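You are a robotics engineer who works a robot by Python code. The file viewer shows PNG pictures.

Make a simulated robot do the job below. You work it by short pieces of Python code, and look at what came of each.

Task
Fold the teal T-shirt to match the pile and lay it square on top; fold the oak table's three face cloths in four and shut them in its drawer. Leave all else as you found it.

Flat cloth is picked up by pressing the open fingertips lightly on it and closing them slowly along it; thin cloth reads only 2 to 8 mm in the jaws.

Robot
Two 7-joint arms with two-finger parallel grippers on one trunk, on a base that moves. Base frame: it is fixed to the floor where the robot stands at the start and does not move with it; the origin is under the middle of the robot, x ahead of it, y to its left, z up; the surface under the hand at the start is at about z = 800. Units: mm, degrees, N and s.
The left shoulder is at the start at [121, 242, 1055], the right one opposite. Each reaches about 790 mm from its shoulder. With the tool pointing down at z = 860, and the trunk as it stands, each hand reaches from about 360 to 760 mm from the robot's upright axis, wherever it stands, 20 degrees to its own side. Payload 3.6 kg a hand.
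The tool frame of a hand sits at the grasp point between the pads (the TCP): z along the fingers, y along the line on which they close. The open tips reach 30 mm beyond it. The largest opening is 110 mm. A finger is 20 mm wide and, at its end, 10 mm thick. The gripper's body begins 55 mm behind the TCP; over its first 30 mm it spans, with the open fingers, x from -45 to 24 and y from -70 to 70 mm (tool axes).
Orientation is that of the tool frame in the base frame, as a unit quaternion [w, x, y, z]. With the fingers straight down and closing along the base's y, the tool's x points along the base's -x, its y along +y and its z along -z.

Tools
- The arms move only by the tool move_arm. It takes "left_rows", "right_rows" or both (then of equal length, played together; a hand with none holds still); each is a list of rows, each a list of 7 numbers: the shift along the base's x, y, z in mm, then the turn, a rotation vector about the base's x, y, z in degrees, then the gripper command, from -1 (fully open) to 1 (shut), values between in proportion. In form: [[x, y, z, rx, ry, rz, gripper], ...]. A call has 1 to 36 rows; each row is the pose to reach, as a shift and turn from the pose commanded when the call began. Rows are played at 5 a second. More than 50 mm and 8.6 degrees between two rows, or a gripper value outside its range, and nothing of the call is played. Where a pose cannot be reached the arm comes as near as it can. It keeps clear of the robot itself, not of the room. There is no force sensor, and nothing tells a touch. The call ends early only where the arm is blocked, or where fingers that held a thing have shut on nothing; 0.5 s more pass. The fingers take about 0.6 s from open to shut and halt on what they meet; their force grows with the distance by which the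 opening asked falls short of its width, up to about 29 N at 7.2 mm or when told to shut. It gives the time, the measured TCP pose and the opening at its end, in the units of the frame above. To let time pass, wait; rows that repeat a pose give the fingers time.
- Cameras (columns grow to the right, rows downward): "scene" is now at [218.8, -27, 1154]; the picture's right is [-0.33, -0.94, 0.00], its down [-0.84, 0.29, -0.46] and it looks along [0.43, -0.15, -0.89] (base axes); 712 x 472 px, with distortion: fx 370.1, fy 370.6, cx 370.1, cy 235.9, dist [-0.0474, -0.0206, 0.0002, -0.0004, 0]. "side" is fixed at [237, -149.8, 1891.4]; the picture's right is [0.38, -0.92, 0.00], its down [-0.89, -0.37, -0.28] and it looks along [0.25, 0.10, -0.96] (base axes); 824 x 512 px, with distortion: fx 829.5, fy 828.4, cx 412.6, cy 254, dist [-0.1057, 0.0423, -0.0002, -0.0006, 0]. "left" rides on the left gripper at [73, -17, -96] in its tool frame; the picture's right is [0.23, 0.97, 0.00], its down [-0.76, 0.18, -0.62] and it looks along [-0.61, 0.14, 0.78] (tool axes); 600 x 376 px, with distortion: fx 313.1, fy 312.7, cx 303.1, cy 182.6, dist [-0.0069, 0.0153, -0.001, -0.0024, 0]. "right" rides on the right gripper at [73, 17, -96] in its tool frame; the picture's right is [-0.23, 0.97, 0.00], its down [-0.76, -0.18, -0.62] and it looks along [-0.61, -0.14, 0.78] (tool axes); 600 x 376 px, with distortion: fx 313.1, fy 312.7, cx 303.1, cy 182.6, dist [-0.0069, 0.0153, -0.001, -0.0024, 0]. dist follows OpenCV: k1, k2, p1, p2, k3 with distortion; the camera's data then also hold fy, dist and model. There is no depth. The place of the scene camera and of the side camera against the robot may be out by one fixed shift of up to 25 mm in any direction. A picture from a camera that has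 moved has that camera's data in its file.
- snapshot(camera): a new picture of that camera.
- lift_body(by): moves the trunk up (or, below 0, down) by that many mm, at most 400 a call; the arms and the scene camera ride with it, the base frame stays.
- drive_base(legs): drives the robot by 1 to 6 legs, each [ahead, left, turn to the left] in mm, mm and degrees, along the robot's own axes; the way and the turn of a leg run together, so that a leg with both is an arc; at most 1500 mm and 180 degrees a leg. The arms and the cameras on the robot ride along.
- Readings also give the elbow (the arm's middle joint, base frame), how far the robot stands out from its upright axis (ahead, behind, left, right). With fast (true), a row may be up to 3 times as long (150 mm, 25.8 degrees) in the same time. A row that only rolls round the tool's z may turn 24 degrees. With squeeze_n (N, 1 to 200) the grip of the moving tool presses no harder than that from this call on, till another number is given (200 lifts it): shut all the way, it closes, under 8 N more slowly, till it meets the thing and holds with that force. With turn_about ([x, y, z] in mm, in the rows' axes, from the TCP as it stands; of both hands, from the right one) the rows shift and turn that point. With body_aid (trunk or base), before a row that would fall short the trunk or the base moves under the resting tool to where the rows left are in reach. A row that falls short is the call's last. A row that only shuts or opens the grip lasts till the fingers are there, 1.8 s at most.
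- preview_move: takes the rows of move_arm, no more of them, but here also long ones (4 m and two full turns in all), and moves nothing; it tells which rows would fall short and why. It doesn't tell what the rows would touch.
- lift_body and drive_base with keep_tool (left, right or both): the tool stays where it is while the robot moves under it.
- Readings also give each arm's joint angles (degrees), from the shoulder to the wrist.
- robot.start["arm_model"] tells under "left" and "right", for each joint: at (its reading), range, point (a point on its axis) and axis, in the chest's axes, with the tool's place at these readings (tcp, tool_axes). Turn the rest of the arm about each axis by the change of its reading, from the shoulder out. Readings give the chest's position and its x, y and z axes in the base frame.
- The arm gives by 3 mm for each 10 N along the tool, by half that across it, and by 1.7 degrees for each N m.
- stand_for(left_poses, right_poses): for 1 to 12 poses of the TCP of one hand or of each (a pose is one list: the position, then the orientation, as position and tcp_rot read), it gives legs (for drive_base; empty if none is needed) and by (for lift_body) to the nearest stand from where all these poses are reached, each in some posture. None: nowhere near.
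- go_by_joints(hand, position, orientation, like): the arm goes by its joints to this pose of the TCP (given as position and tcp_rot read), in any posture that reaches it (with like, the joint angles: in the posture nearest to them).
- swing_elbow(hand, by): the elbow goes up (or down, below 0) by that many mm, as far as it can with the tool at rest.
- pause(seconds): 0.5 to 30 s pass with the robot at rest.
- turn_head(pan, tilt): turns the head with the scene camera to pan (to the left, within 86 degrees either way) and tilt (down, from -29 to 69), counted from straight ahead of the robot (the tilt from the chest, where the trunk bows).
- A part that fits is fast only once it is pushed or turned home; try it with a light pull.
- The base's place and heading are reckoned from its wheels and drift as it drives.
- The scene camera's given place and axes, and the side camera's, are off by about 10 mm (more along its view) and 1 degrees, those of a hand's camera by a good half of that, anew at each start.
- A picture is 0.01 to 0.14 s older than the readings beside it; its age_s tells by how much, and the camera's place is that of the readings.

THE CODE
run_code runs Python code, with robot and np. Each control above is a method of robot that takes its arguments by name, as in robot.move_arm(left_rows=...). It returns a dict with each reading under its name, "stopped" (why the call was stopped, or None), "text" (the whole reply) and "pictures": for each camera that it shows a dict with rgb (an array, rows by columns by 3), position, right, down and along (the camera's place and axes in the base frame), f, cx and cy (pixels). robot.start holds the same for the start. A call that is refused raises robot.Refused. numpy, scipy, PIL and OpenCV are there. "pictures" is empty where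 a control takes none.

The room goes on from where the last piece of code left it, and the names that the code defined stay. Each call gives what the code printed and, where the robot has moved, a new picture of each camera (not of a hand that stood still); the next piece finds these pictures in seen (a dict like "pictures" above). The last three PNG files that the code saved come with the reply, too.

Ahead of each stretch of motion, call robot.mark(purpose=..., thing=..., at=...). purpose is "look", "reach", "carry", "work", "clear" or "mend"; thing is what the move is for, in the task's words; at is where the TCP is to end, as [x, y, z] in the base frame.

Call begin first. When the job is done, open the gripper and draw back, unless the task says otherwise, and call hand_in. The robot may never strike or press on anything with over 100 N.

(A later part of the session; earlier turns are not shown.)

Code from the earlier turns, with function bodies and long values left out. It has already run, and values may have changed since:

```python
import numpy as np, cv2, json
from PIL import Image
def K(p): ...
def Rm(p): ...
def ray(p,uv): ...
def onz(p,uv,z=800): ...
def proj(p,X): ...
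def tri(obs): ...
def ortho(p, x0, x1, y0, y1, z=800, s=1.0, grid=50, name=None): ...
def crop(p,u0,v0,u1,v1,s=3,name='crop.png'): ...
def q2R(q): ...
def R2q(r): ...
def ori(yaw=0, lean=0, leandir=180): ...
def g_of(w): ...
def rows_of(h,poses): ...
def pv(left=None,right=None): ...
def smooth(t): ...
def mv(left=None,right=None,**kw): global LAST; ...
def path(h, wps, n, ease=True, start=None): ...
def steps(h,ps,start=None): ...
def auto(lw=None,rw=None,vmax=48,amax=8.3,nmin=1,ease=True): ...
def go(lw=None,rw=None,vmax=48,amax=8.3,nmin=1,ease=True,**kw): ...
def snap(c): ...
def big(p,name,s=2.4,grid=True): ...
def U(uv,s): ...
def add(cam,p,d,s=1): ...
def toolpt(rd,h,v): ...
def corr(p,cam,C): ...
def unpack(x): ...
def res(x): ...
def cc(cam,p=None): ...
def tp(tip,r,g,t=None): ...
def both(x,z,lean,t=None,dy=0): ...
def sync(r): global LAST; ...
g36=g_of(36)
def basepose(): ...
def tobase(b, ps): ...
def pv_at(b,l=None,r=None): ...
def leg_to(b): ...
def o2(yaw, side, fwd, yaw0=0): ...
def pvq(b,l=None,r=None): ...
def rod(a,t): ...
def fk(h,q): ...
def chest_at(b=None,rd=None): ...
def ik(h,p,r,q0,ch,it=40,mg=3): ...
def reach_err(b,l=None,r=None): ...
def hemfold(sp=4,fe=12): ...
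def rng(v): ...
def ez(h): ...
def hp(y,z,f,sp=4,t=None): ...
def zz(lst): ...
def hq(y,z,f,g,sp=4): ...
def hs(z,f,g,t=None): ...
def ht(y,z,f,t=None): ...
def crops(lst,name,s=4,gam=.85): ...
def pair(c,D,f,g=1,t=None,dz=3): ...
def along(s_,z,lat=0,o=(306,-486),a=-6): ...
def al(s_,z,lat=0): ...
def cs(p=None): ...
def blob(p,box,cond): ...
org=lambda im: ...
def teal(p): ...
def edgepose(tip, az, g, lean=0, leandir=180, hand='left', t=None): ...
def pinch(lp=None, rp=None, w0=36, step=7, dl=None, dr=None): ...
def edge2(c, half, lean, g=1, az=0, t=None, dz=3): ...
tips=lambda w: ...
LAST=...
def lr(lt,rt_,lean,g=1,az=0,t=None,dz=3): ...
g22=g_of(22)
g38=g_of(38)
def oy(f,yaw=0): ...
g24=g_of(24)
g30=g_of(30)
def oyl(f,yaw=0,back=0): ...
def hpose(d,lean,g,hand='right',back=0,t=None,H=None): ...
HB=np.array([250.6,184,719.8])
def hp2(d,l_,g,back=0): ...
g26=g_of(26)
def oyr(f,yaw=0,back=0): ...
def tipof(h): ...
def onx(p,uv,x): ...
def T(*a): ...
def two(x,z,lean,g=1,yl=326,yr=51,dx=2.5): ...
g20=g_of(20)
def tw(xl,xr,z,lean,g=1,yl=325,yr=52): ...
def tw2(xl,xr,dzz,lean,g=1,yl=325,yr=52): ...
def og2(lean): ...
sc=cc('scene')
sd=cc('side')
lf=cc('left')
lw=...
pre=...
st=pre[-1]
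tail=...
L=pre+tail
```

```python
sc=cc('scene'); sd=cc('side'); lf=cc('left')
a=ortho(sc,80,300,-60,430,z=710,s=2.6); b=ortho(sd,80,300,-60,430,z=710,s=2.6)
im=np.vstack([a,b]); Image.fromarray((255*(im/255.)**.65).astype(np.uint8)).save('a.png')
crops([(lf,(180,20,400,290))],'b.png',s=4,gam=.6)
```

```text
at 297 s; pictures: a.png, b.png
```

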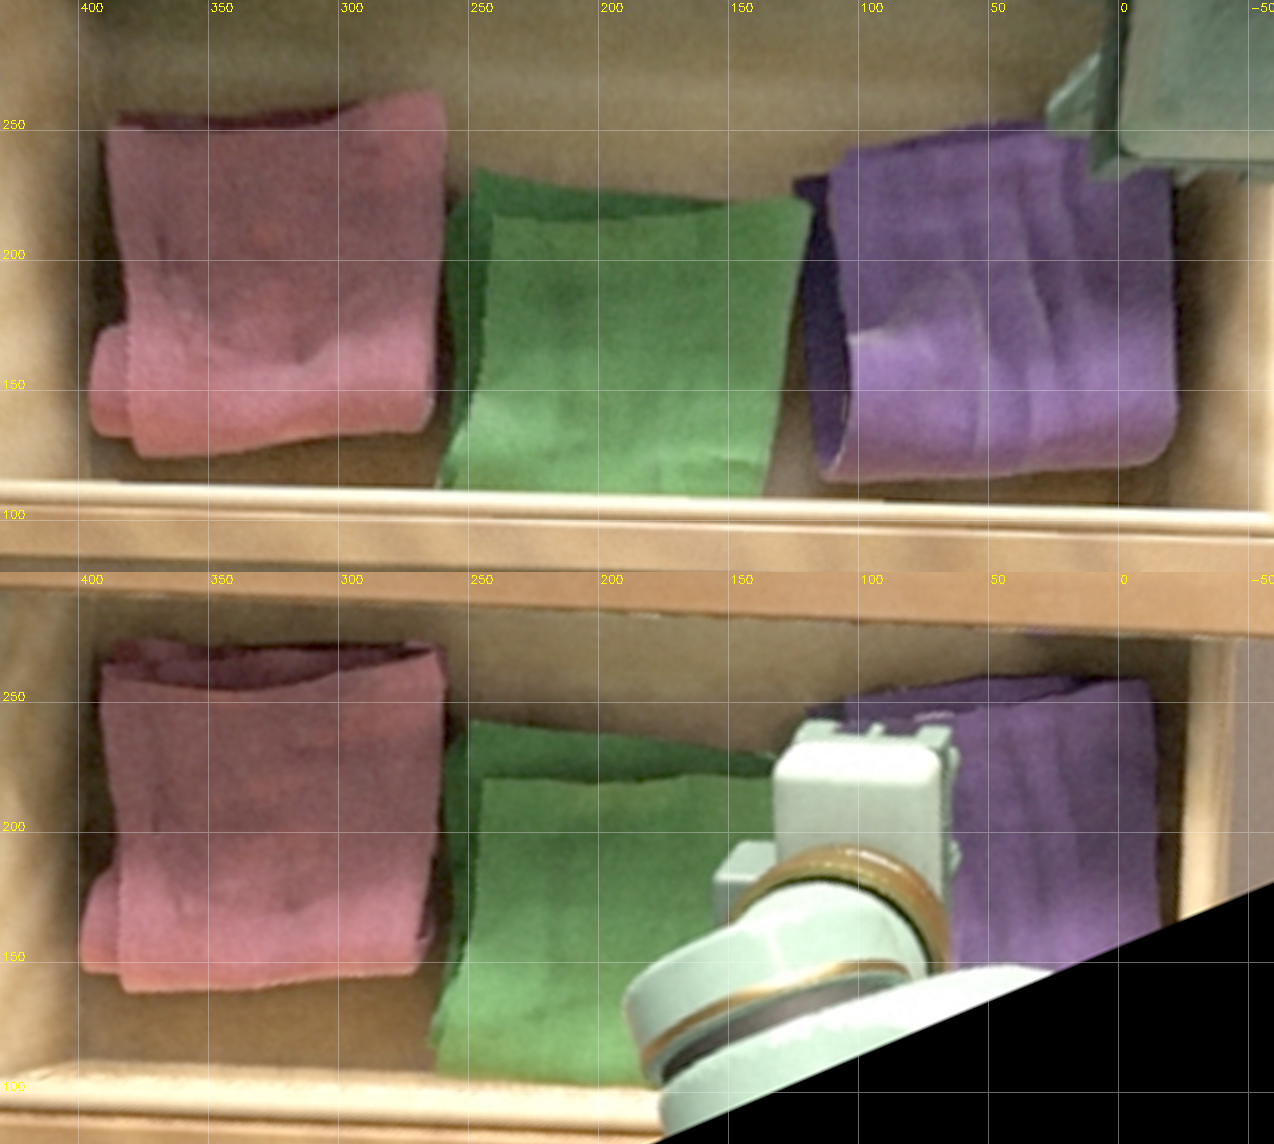

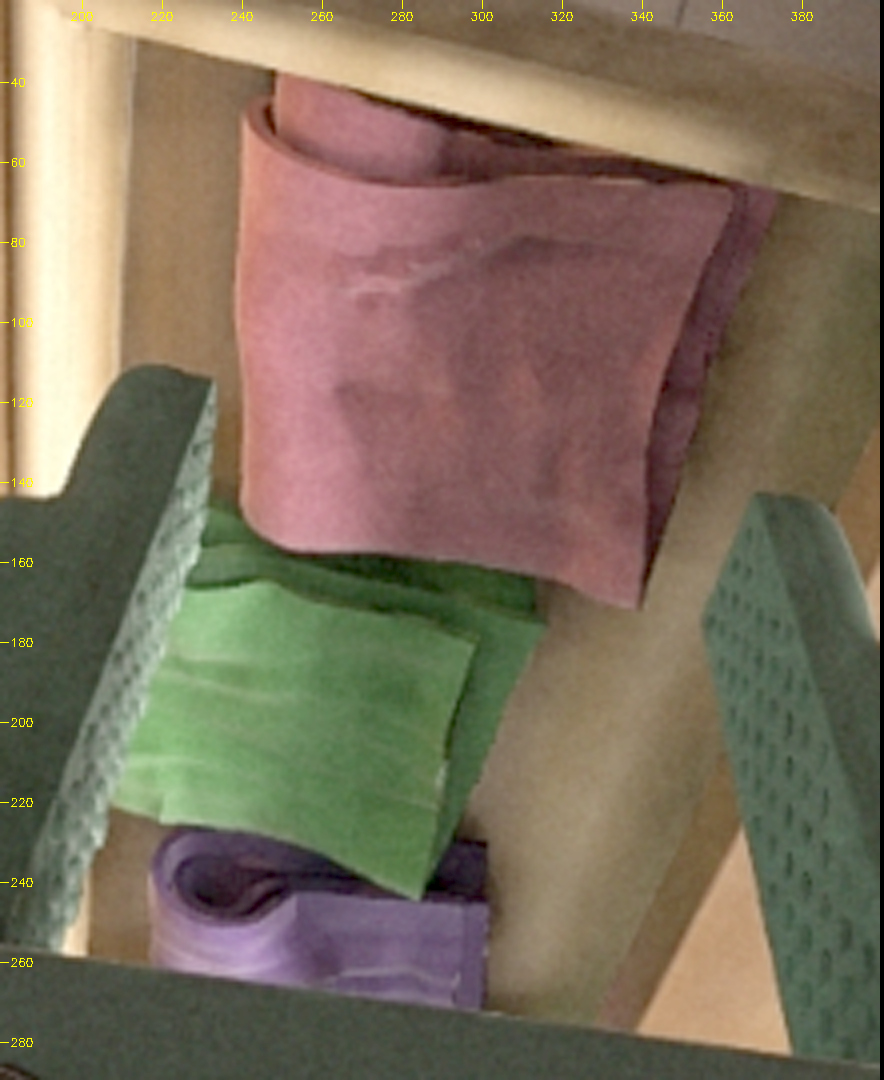

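```python
rg=cc('right',snap('right'))
crops([(sc,(400,280,530,395)),(lf,(205,215,315,280))],'a.png',s=6,gam=.6)
crops([(rg,(250,0,500,160))],'b.png',s=4,gam=.6)
# the top layer's left edge seen from the scene camera: a curve in the plane y~107
for uv in [(426,342),(427,352),(428,362),(429,372),(427,382)]:
    print(uv,np.round(onz(sc,[uv],715)),np.round(onz(sc,[uv],730)))
def ony(p,uv,y):
    d=ray(p,uv)[0];o=np.array(p['position']);return o+d*(y-o[1])/d[1]
for uv in [(217,238),(222,246),(236,250),(248,247),(254,243),(280,244),(228,228)]:
    print(uv,np.round(ony(lf,uv,108)))
```

```text
(426, 342) [[168. 104. 715.]] [[161. 107. 730.]]
(427, 352) [[154. 105. 715.]] [[148. 107. 730.]]
(428, 362) [[141. 105. 715.]] [[135. 107. 730.]]
(429, 372) [[128. 105. 715.]] [[123. 108. 730.]]
(427, 382) [[116. 109. 715.]] [[111. 112. 730.]]
(217, 238) [114. 108. 717.]
(222, 246) [123. 108. 731.]
(236, 250) [143. 108. 735.]
(248, 247) [160. 108. 727.]
(254, 243) [167. 108. 719.]
(280, 244) [206. 108. 716.]
(228, 228) [126. 108. 696.]
at 297 s; pictures: a.png, b.png
```

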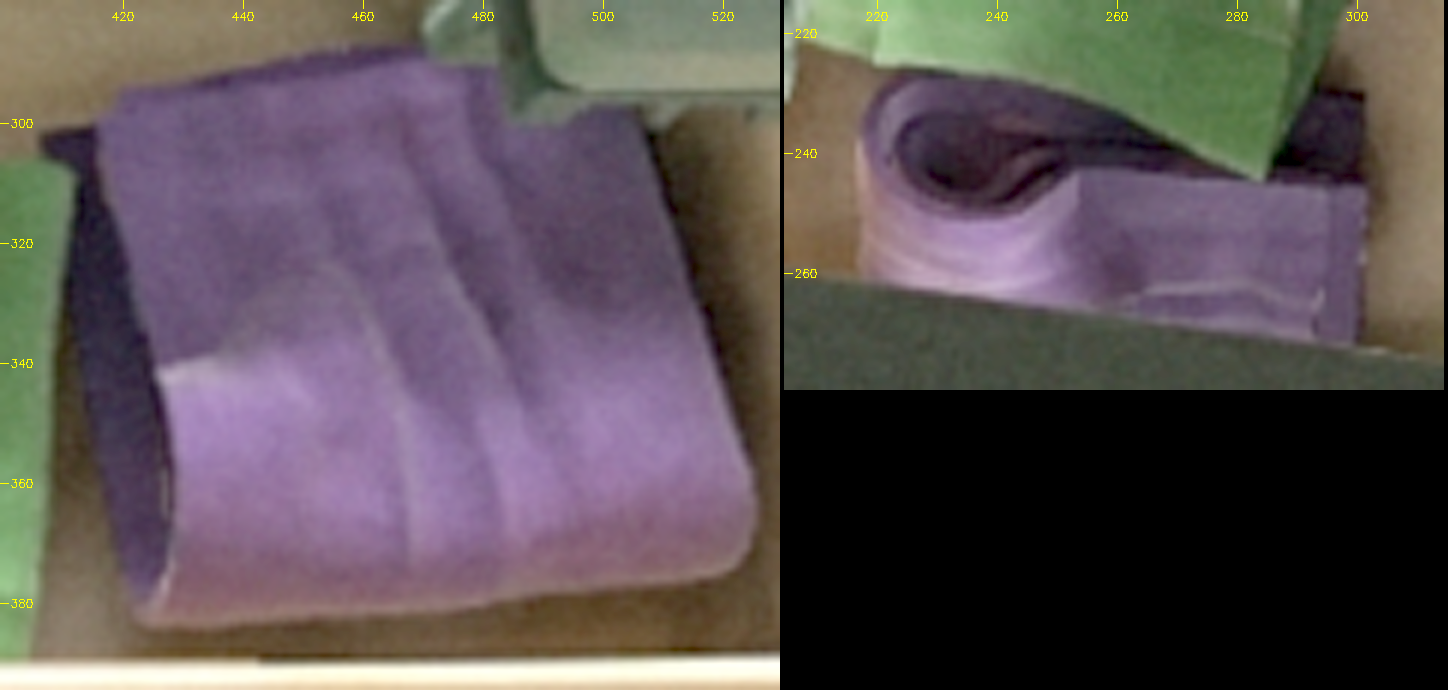

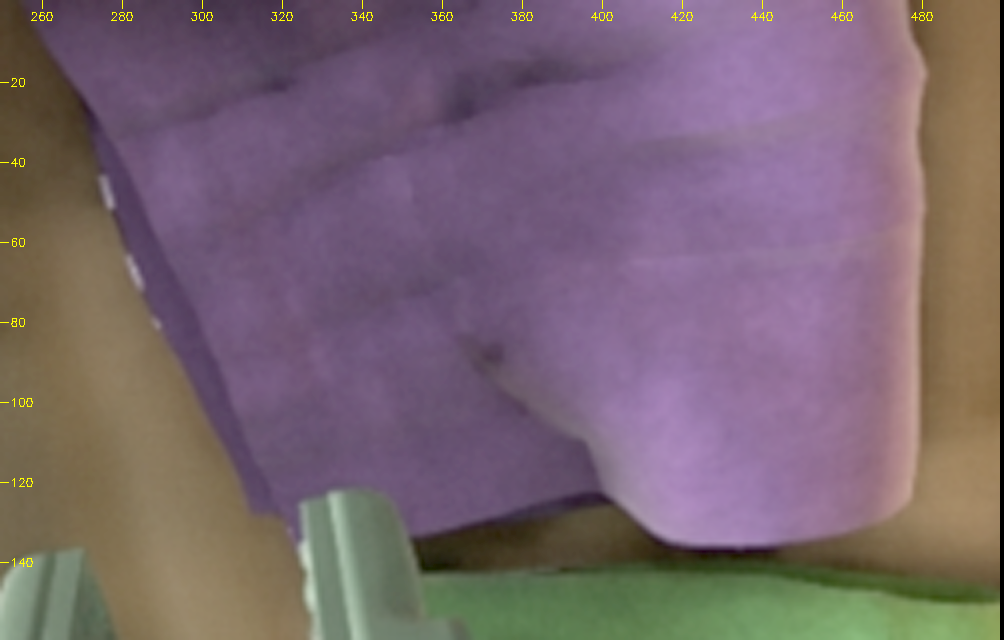

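```python
print(np.round(hp2(231,7.5,g26)[0],1))
hb=np.array(HB)-231*np.array([np.cos(np.radians(-1.7)),np.sin(np.radians(-1.7)),0])
print(hb, np.round(proj(sc,np.array([hb]))), np.round(proj(rg,np.array([hb]))))
appr=[edgepose([110,135,822],-1.7,g26,10,178.3,'right'),hp2(231,7.5,g26,back=72),hp2(231,7.5,g26,back=40)]
_,Ra=auto(None,appr,vmax=40)
push=[hp2(231,7.5,g26),hp2(200,11,1),hp2(160,19,1),hp2(110,30,1),hp2(60,40,1),hp2(20,45,1),hp2(0,45,1)]
_,Rb=auto(None,appr+push,vmax=30)
print(len(Ra),pvq(None,None,Ra),len(Rb),pvq(None,None,Rb))
for d,l in[(231,7.5),(200,11),(160,19),(110,30),(60,40),(20,45),(0,45)]:
    p,r_,_=hp2(d,l,1); cs=[p+r_.apply([0,s,z]) for s in(-70,70) for z in(-55,-85)]
    far=sorted(cs,key=lambda c:-c[0])[:2]
    print(d,l,'front x',294-d,'body far corners',[np.round(c[[0,2]]).tolist() for c in far])
```

```text
[ 17.7 187.9 738.2]
[ 19.702 190.853 719.8  ] [[361. 472.]] [[613. 213.]]
11 OK 28 OK
231 7.5 front x 63 body far corners [[80.0, 802.0], [76.0, 832.0]]
200 11 front x 94 body far corners [[106.0, 805.0], [100.0, 835.0]]
160 19 front x 134 body far corners [[134.0, 812.0], [124.0, 841.0]]
110 30 front x 184 body far corners [[166.0, 819.0], [151.0, 845.0]]
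60 40 front x 234 body far corners [[199.0, 822.0], [180.0, 845.0]]
20 45 front x 274 body far corners [[231.0, 822.0], [209.0, 844.0]]
0 45 front x 294 body far corners [[251.0, 822.0], [229.0, 844.0]]
at 297 s; pictures: scene, side
```

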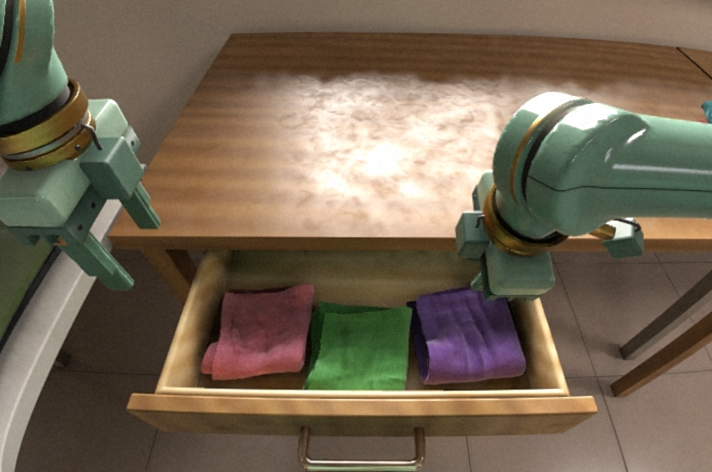

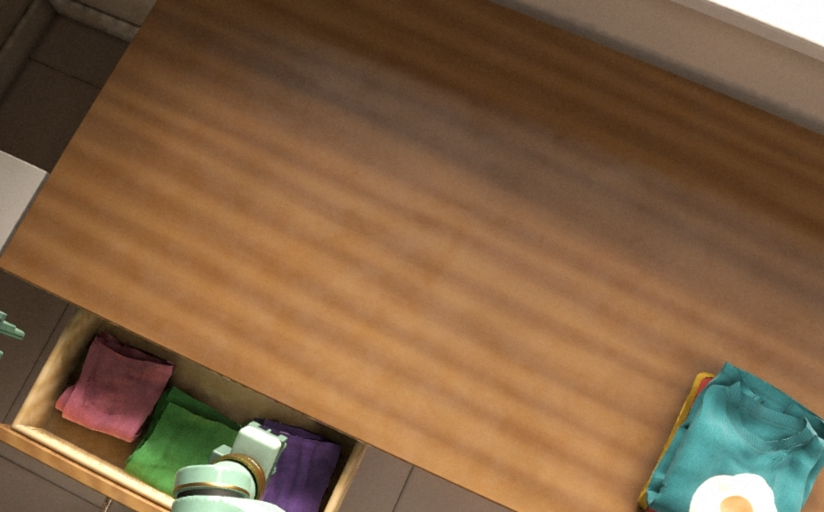

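```python
robot.mark(purpose='reach',thing='drawer handle',at=[18,188,738])
print([np.round(p+r_.apply([0,0,30])).tolist() for p,r_,g in Ra])
r=mv(None,Ra)
```

```text
[[191.0, 64.0, 818.0], [176.0, 80.0, 820.0], [157.0, 98.0, 821.0], [135.0, 117.0, 822.0], [111.0, 134.0, 822.0], [82.0, 152.0, 819.0], [49.0, 170.0, 809.0], [24.0, 183.0, 796.0], [13.0, 188.0, 782.0], [13.0, 188.0, 766.0], [16.0, 188.0, 748.0]]
right cmd [ 12.5 188.1 777.8] err [ 0.1  0.2 -0.7] rot err [0.1 0.  0.2] w 24.1 q [75.4, 6.4, -88.7, 129.3, 113.1, -143.0, 82.0]
t 300.2 stopped None chest [-189.8, 185.1, 1059.7]
at 300 s; pictures: scene, right, side
```

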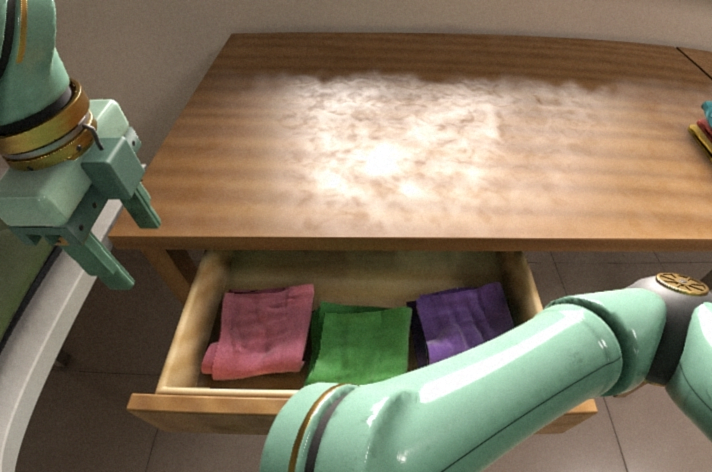

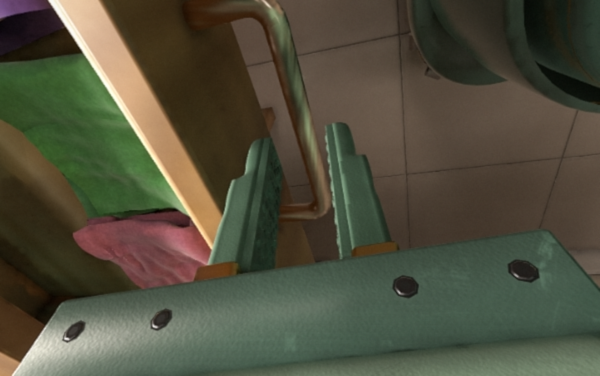

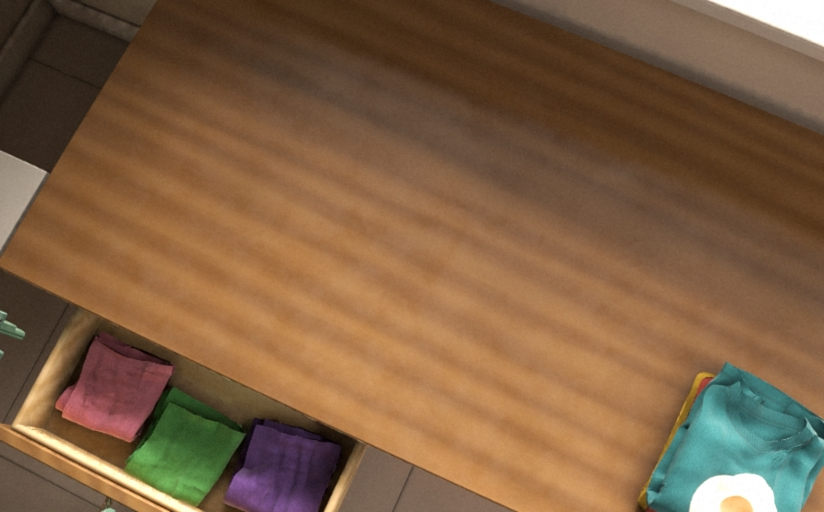

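```python
rg=cc('right'); sd=cc('side')
for z in(716,720,724): print(z,np.round(onz(rg,[(286,60),(304,130),(321,200)],z),1).tolist())
im=ortho(sd,60,300,-60,430,z=710,s=2.6,grid=0); Image.fromarray((255*(im/255.)**.65).astype(np.uint8)).save('a.png')
```

```text
716 [[20.0, 156.9, 716.0], [21.3, 196.5, 716.0], [23.8, 250.9, 716.0]]
720 [[18.9, 155.7, 720.0], [20.2, 194.3, 720.0], [22.6, 247.3, 720.0]]
724 [[17.9, 154.6, 724.0], [19.1, 192.1, 724.0], [21.5, 243.7, 724.0]]
at 300 s; pictures: a.png
```

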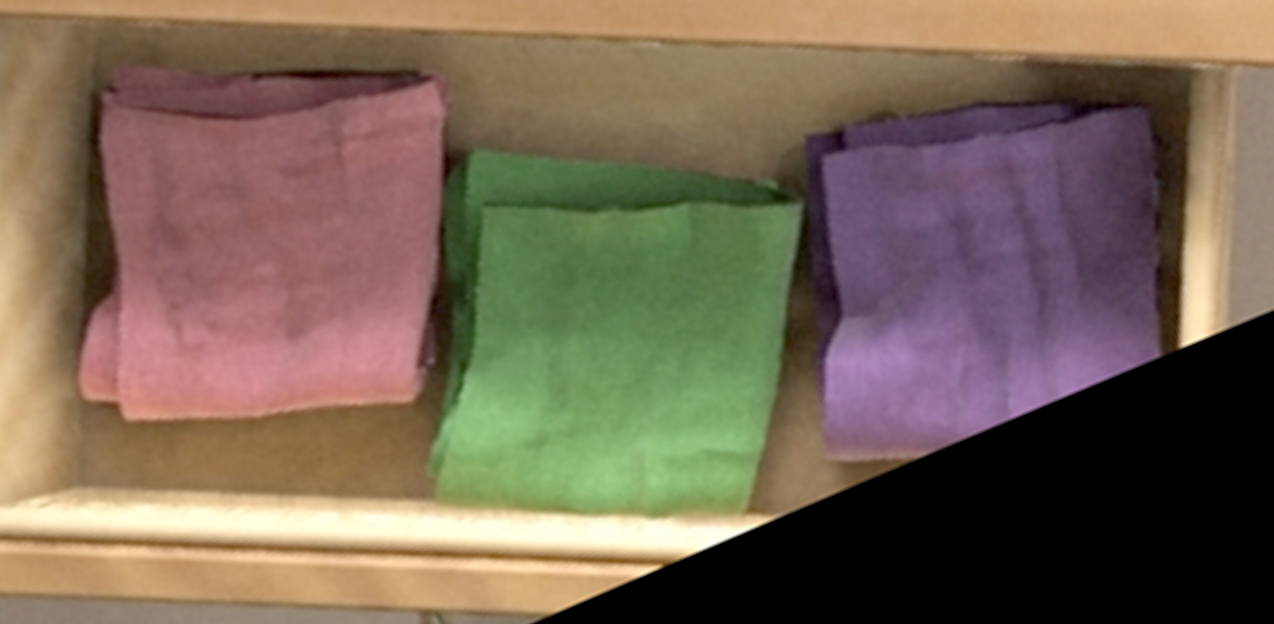

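```python
Rr=[hp2(231,7.5,g24,back=24),hp2(231,7.5,g24,back=8),hp2(231,7.5,g22),hp2(231,7.5,1)]
r=mv(None,Rr)
print(r['right_width'])
if not r['stopped'] and 7<r['right_width']<18:
    robot.mark(purpose='work',thing='drawer',at=[240,181,734])
    _,Rb=auto(None,[hp2(200,11,1),hp2(160,19,1),hp2(110,30,1),hp2(60,40,1),hp2(25,44.5,1),hp2(8,45,1)],vmax=20,amax=5)
    print(len(Rb),pvq(None,None,Rb))
    if pvq(None,None,Rb)=='OK': r=mv(None,Rb)
```

```text
right cmd [ 17.7 187.9 738.2] err [ 1.2  0.5 -0.2] rot err [-0.  -0.   0.5] w 11.6 q [68.9, 8.5, -90.2, 125.6, 101.4, -139.2, 72.4]
t 301.7 stopped None chest [-189.6, 185.1, 1059.7]
11.6
13 OK
right cmd [232.  181.6 733.9] err [-6.3  3.5 -2.2] rot err [0.2 0.9 0.6] w 11.9 q [72.9, 11.8, -91.5, 105.2, 48.9, -112.6, 38.5]
t 304.9 stopped None chest [-190.6, 185.5, 1059.9]
at 305 s; pictures: scene, right, side
```

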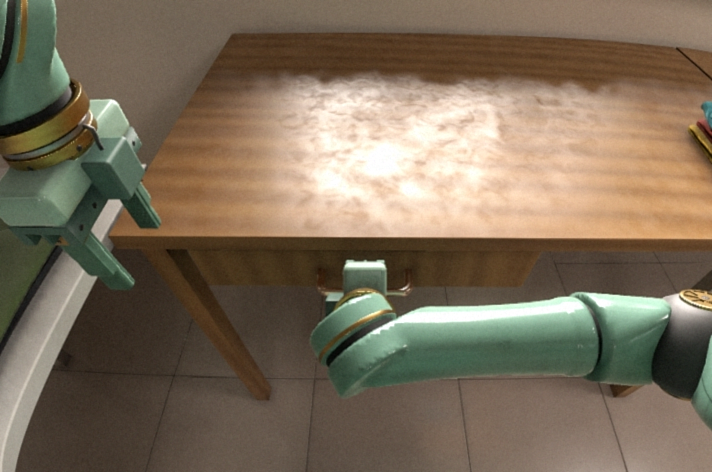

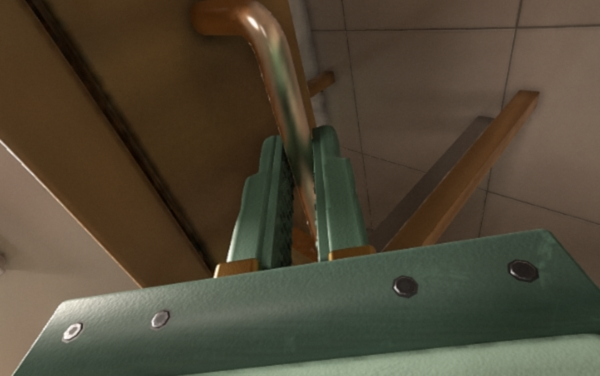

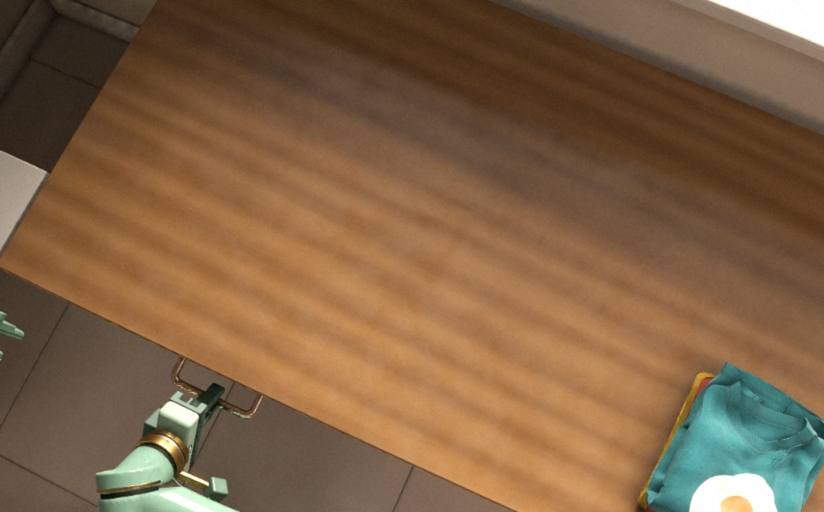

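```python
print(LAST['text'])
sd=cc('side',snap('side')); rg=cc('right',snap('right')); sc=cc('scene',snap('scene'))
Rr_=q2R(LAST['right_tcp_rot']); p=np.array(LAST['right_position'])
print('bar in hand frame',np.round(p+Rr_.apply([0,0,15]),1),'closed at',HB)
print('bar from side cam',np.round(onz(sd,[(186,389),(240,412)],722),1))
print('bar from hand cam',np.round(onz(rg,[(280,70),(297,140)],720),1))
crops([(sd,(150,335,290,445)),(sc,(180,225,560,320))],'a.png',s=3,gam=.7)
```

```text
t: 304.9
left_position: [173.8, 400.9, 930.2]
left_tcp_rot: [0.011, 0.716, 0.698, 0.012]
left_width: 59.8
left_joint angles: [105.0, 54.8, -74.9, 123.2, 140.1, -126.8, 24.4]
left_elbow: [49.1, 657.0, 1057.1]
right_position: [225.7, 185.1, 731.7]
right_tcp_rot: [0.264, -0.649, 0.662, -0.267]
right_width: 11.9
right_joint angles: [72.9, 11.8, -91.5, 105.2, 48.9, -112.6, 38.5]
right_elbow: [77.1, -102.0, 881.1]
right joints allow a turn about the tool's z of: [190.0, -250.0]
trunk travel left (down, up): [-173.0, 590.0]
robot x, y, heading: [-290.8, 187.2, -2.2]
stands out: [560.0, 290.0, 550.0, 330.0]
chest position: [-190.6, 185.5, 1059.9]
chest axes: [[0.9584, -0.0354, -0.2834], [0.0367, 0.9993, -0.0006], [0.2832, -0.0099, 0.959]]
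head pan, tilt: [0.0, 50.0]
bar in hand frame [236.1 184.9 720.9] closed at [250.6 184.  719.8]
bar from side cam [[245.9 225.2 722. ]
 [246.3 139.  722. ]]
bar from hand cam [[233.1 142.7 720. ]
 [235.5 171.9 720. ]]
at 305 s; pictures: a.png
```

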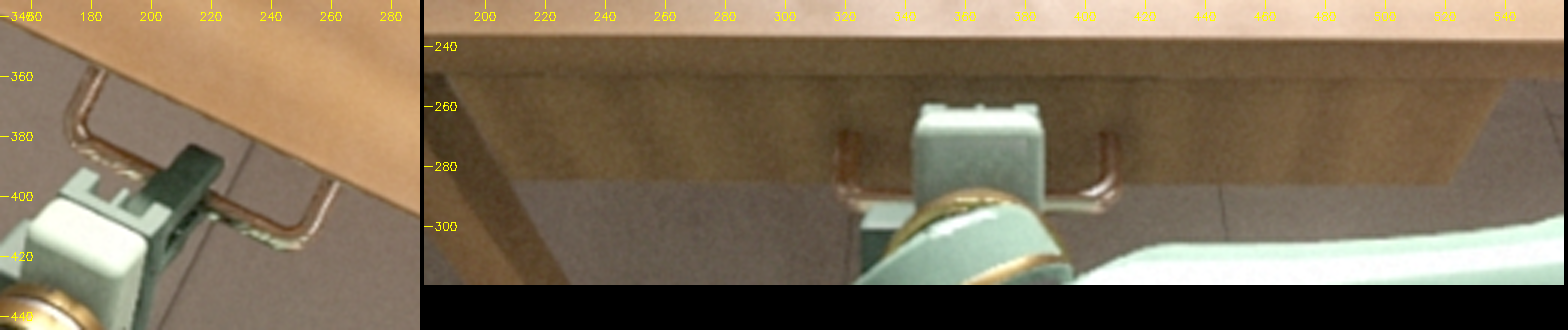

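```python
def hq(d,l_,g,back=0):
    p,r_,g=hp2(d,l_,g,back); return (p+[0,2,-1],r_,g)
r=mv(None,[hq(1,45,1),hq(-5,45,1),hq(-9,45,1)])
Rr_=q2R(LAST['right_tcp_rot']); p=np.array(LAST['right_position'])
print('bar in hand frame',np.round(p+Rr_.apply([0,0,15]),1),'closed at',HB)
st=robot.start['pictures']['side']
crops([(st,(150,335,290,445)),(seen['side'],(150,335,290,445))],'a.png',s=5,gam=.7)
```

```text
right cmd [249.  183.  732.9] err [-6.7  1.8 -1.5] rot err [0.1 0.8 0.5] w 11.9 q [74.1, 11.5, -91.3, 102.2, 48.2, -108.8, 35.8]
t 305.7 stopped None chest [-190.8, 185.0, 1060.0]
bar in hand frame [252.8 184.6 720.6] closed at [250.6 184.  719.8]
at 306 s; pictures: scene, right, side, a.png
```

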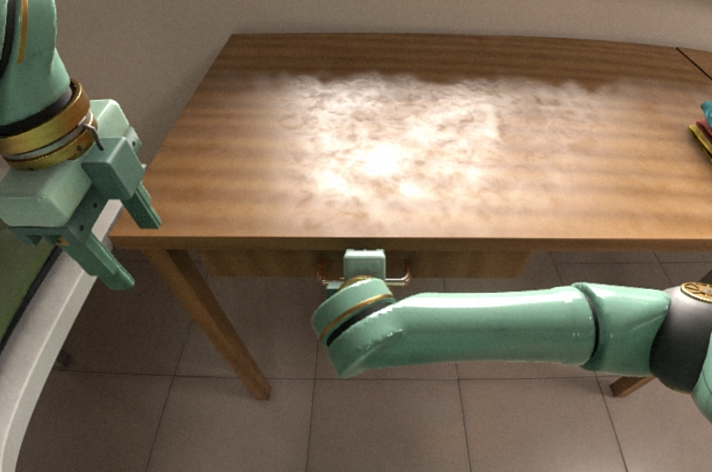

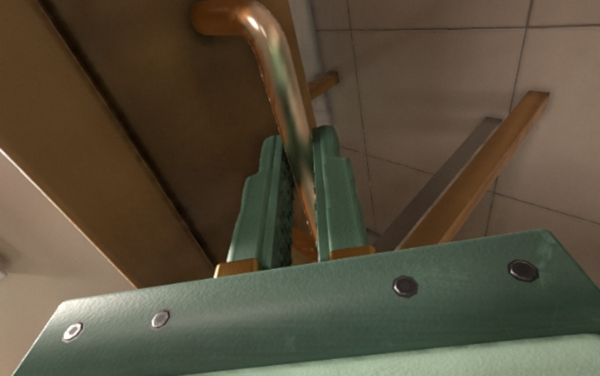

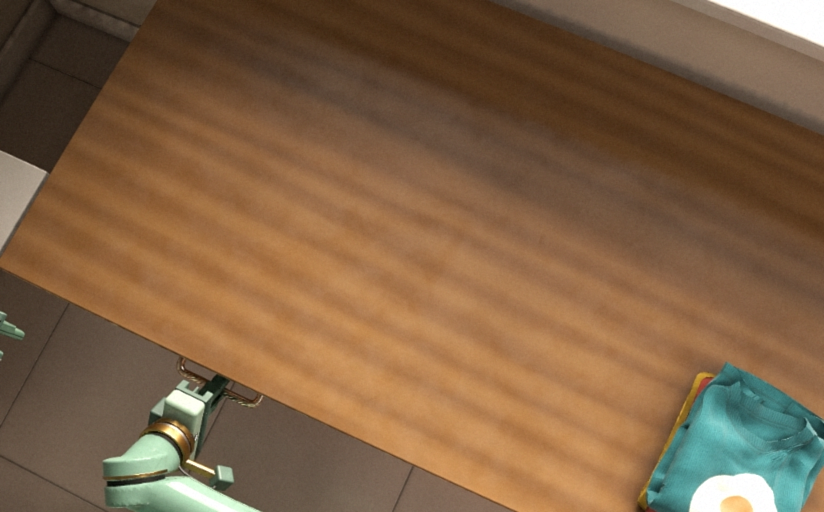

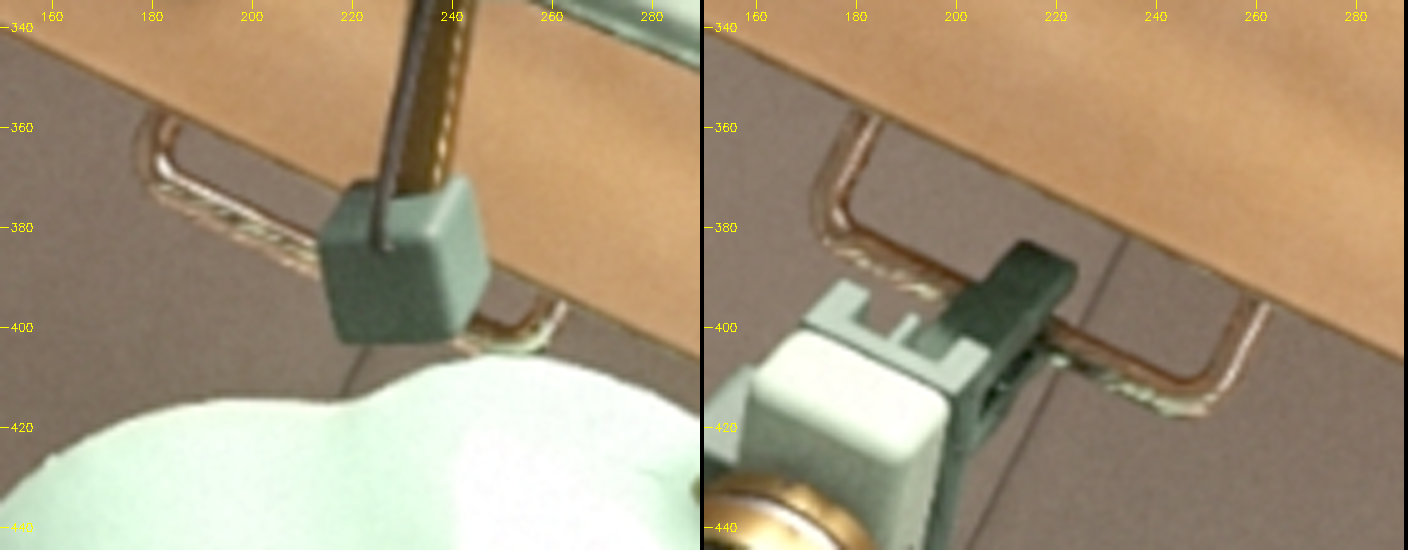

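```python
sdn=snap('side')
crops([(st,(165,345,275,420)),(sdn,(165,345,275,420))],'a.png',s=6.5,gam=.7)
```

```text
at 306 s; pictures: a.png
```

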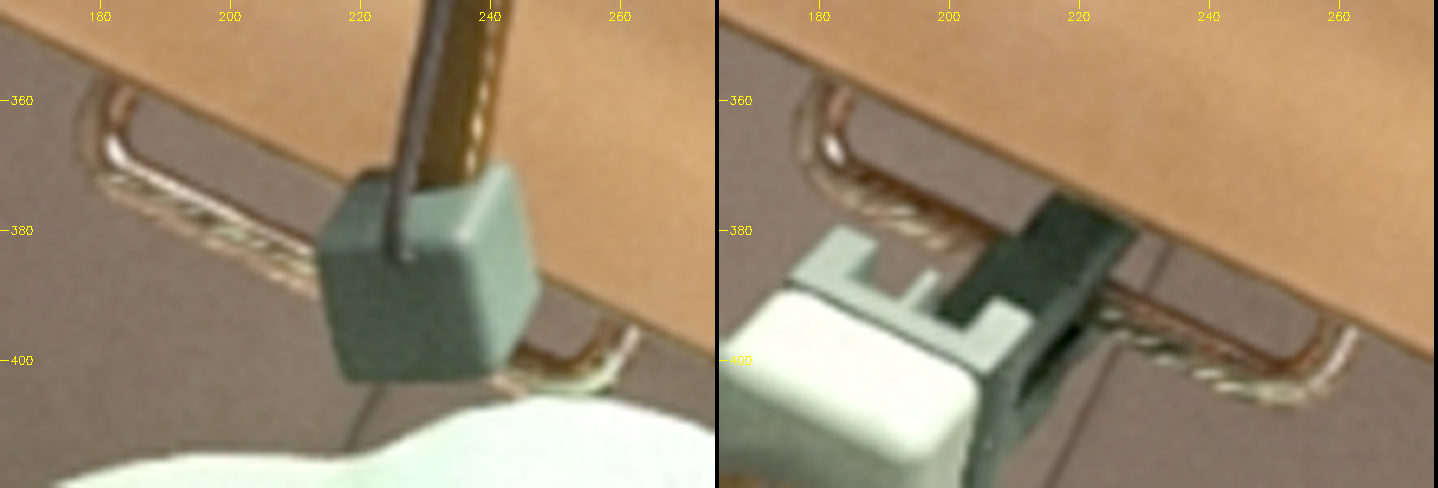

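```python
r=mv(None,[hq(-12.5,45,1)])
Rr_=q2R(LAST['right_tcp_rot']); p=np.array(LAST['right_position'])
print('bar in hand frame',np.round(p+Rr_.apply([0,0,15]),1))
sdn=snap('side')
crops([(st,(165,345,275,420)),(sdn,(165,345,275,420))],'a.png',s=6.5,gam=.7)
```

```text
right cmd [252.5 182.9 732.9] err [-10.2   1.9  -1.4] rot err [0.3 1.  0.5] w 11.9 q [74.2, 11.4, -91.2, 101.9, 48.3, -108.5, 35.5]
t 306.2 stopped None chest [-191.7, 185.0, 1060.0]
bar in hand frame [252.7 184.6 720.7]
at 306 s; pictures: scene, side, a.png
```

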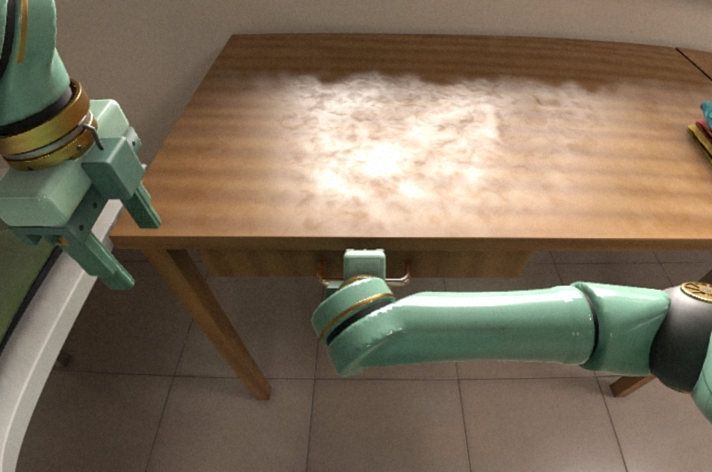

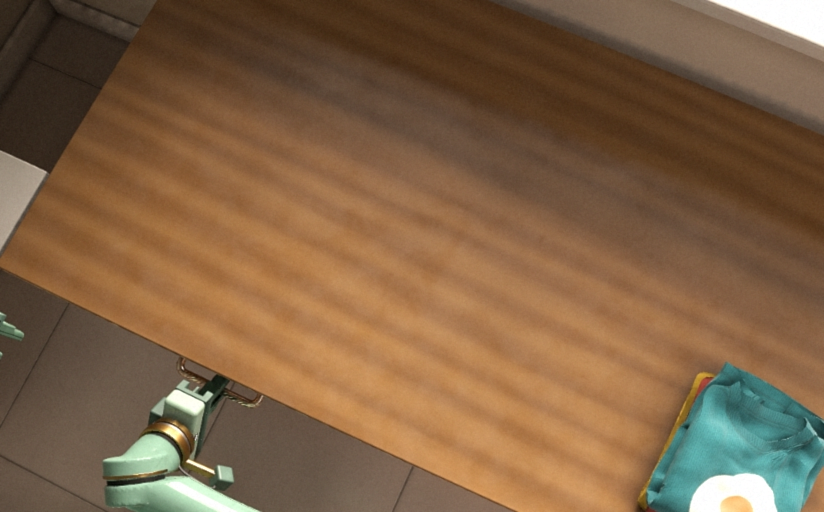

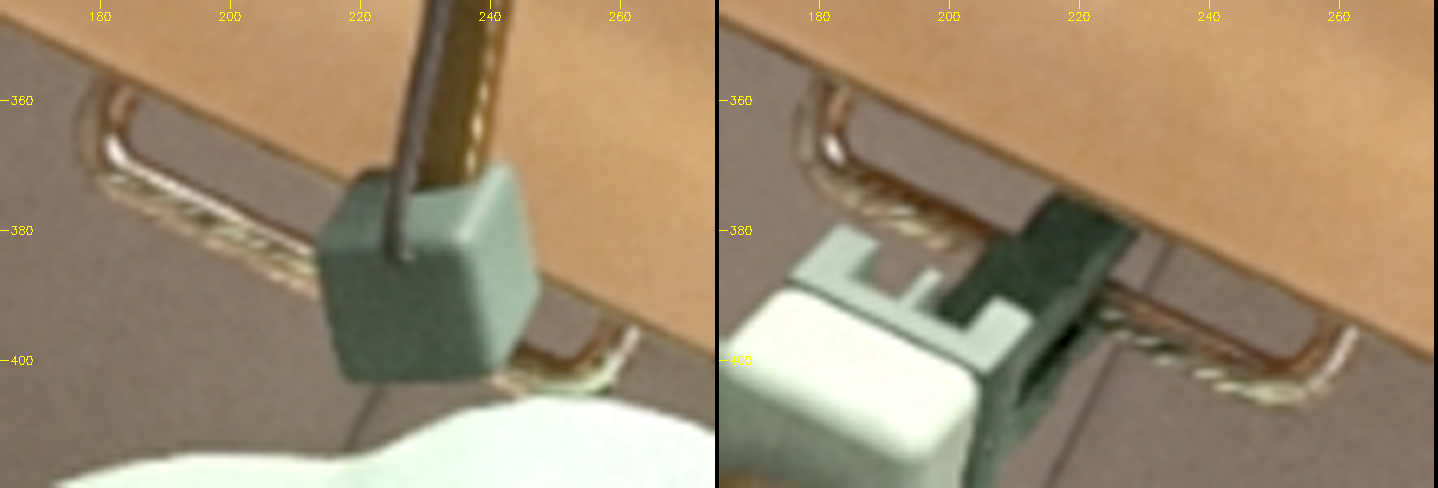

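```python
robot.mark(purpose='clear',thing='drawer handle',at=[130,20,880])
def hr(g,back=0):
    p,r_,g=hp2(-2.5,45,g,back); return (p+[0,3.3,-2.3],r_,g)
pre=[hr(1),hr(g30),hr(g30,10),hr(g30,32)]
tail=path('right',[hr(g36,62),edgepose([170,120,805],-1.7,g_of(70),32,178.3,'right'),edgepose([135,20,852],-1.7,-1,14,178.3,'right')],8,False,start=pre[-1])
Rr=pre+tail
print(steps('right',Rr),pvq(None,None,Rr))
if pvq(None,None,Rr)=='OK':
    r=mv(None,Rr)
```

```text
(np.float64(33.2), np.float64(4.7)) OK
right cmd [127.7  20.2 881.1] err [-0.   1.1 -0.2] rot err [ 0.1 -0.2 -0.1] w 109.8 q [88.7, 42.2, -68.7, 137.6, 122.6, -134.0, 47.9]
t 309.3 stopped None chest [-189.8, 185.2, 1059.6]
at 309 s; pictures: scene, right, side
```

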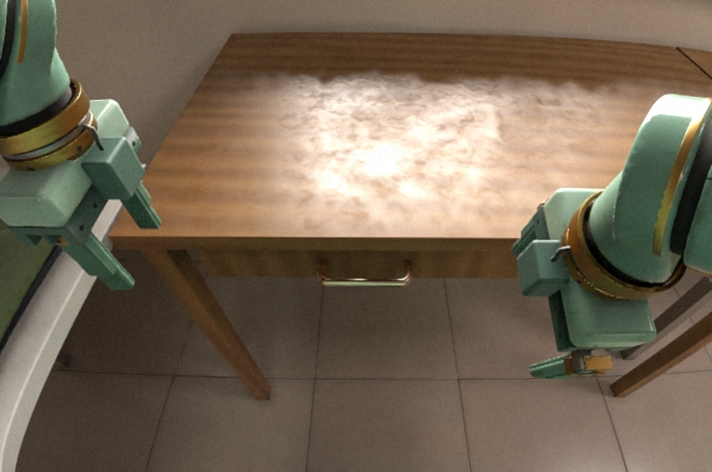

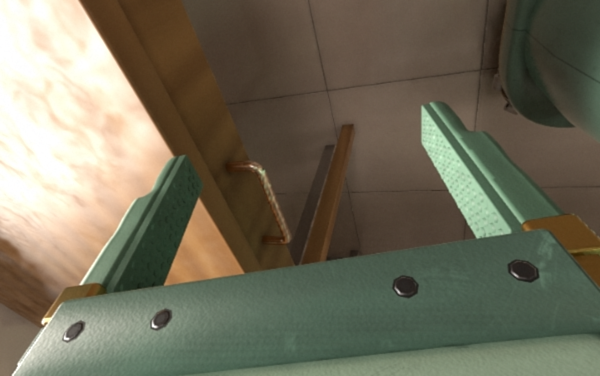

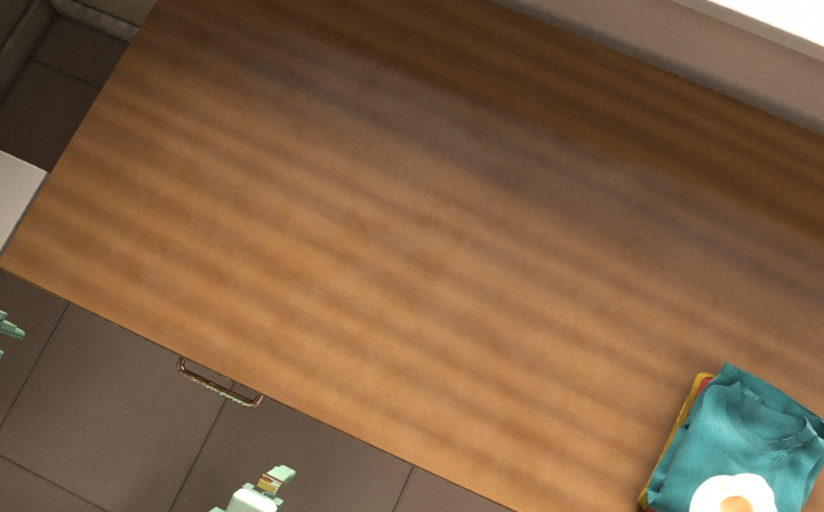

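```python
sdn=snap('side')
crops([(st,(165,345,275,420)),(sdn,(165,345,275,420))],'a.png',s=6,gam=.7)
crops([(st,(620,340,824,512)),(sdn,(620,340,824,512))],'b.png',s=3.5,gam=.8)
Image.fromarray(np.hstack([st['rgb'],sdn['rgb']])).save('c.png')
```

```text
at 309 s; pictures: a.png, b.png, c.png
```

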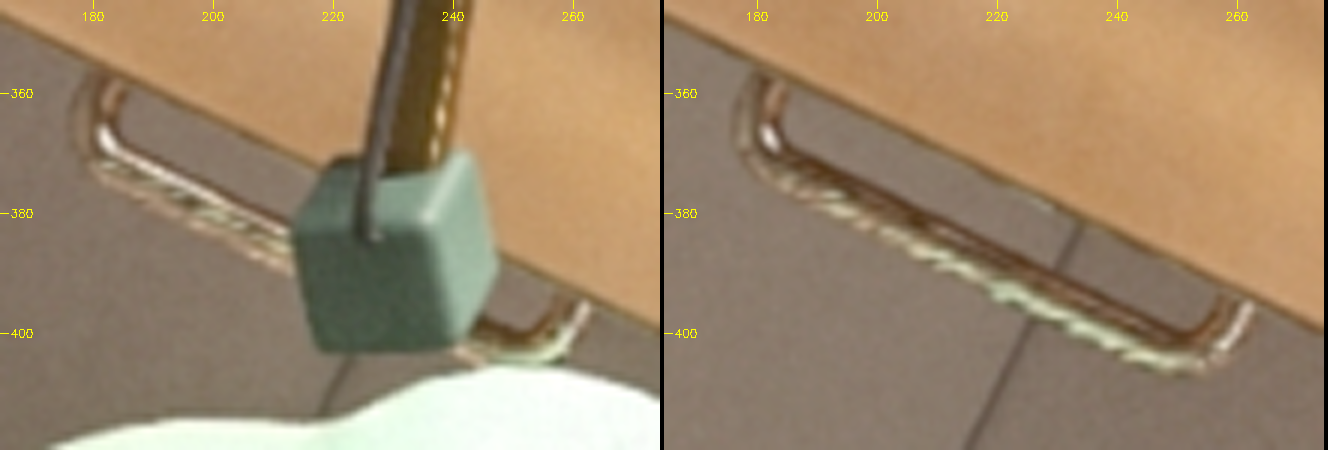

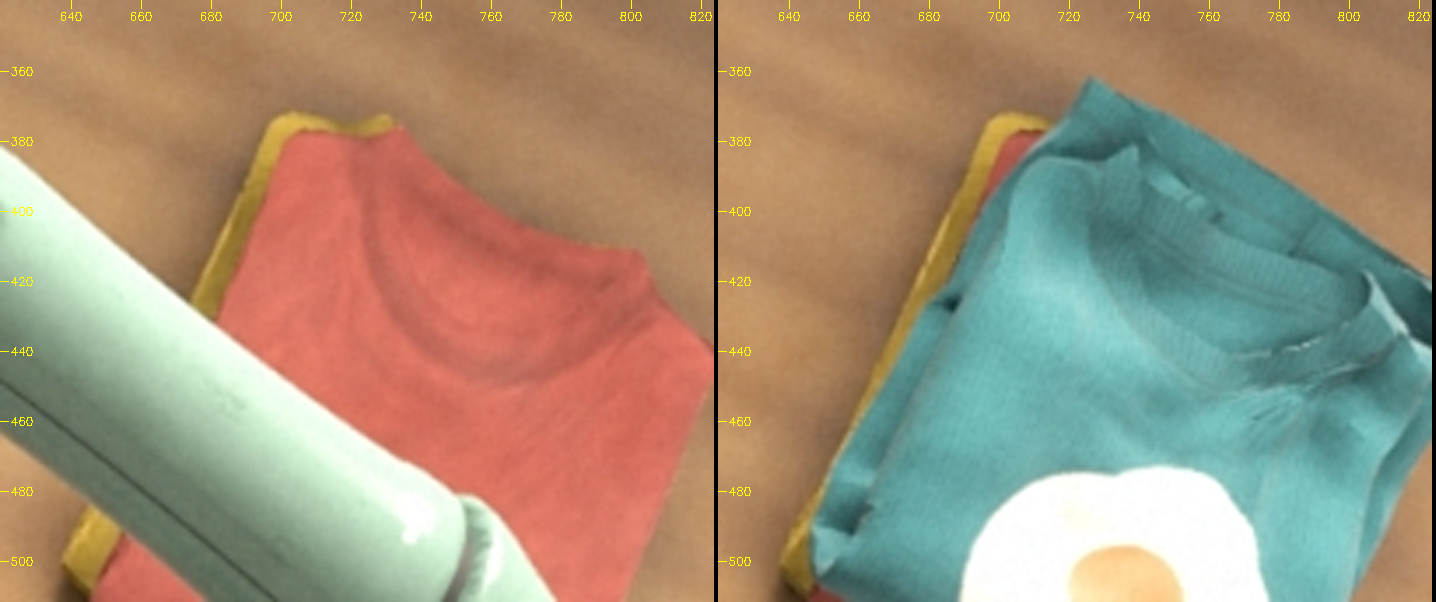

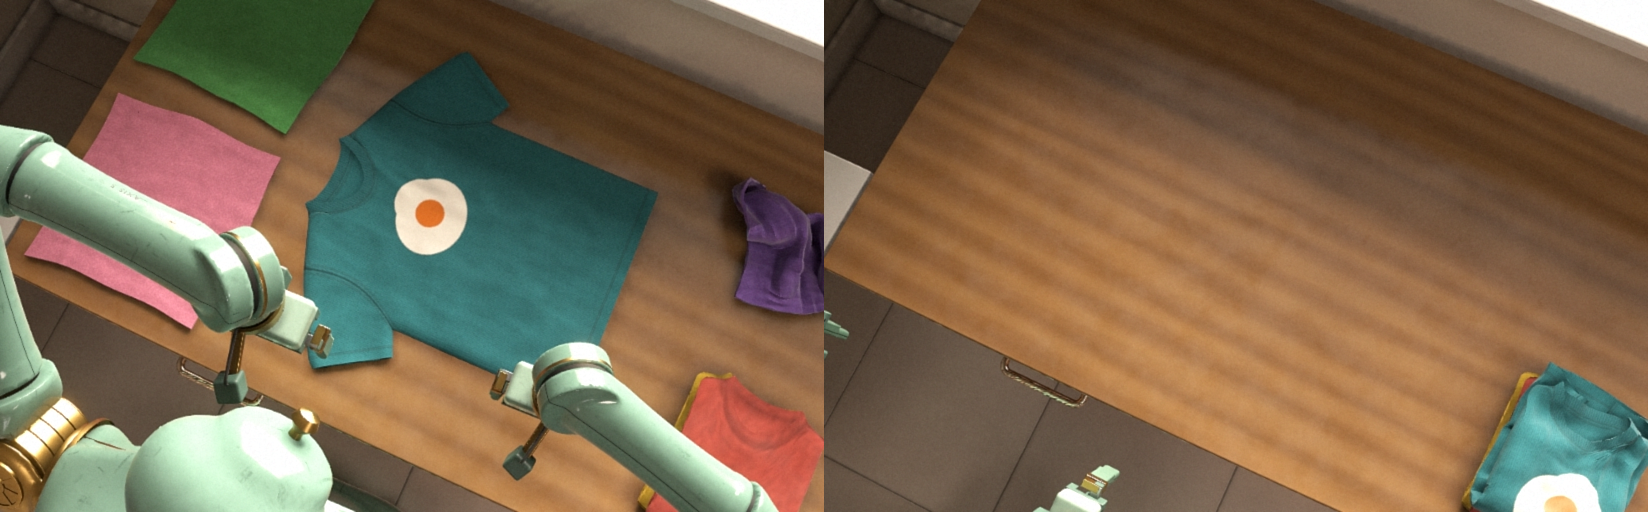

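Request:
hand_in()

```text
Handed in.
```

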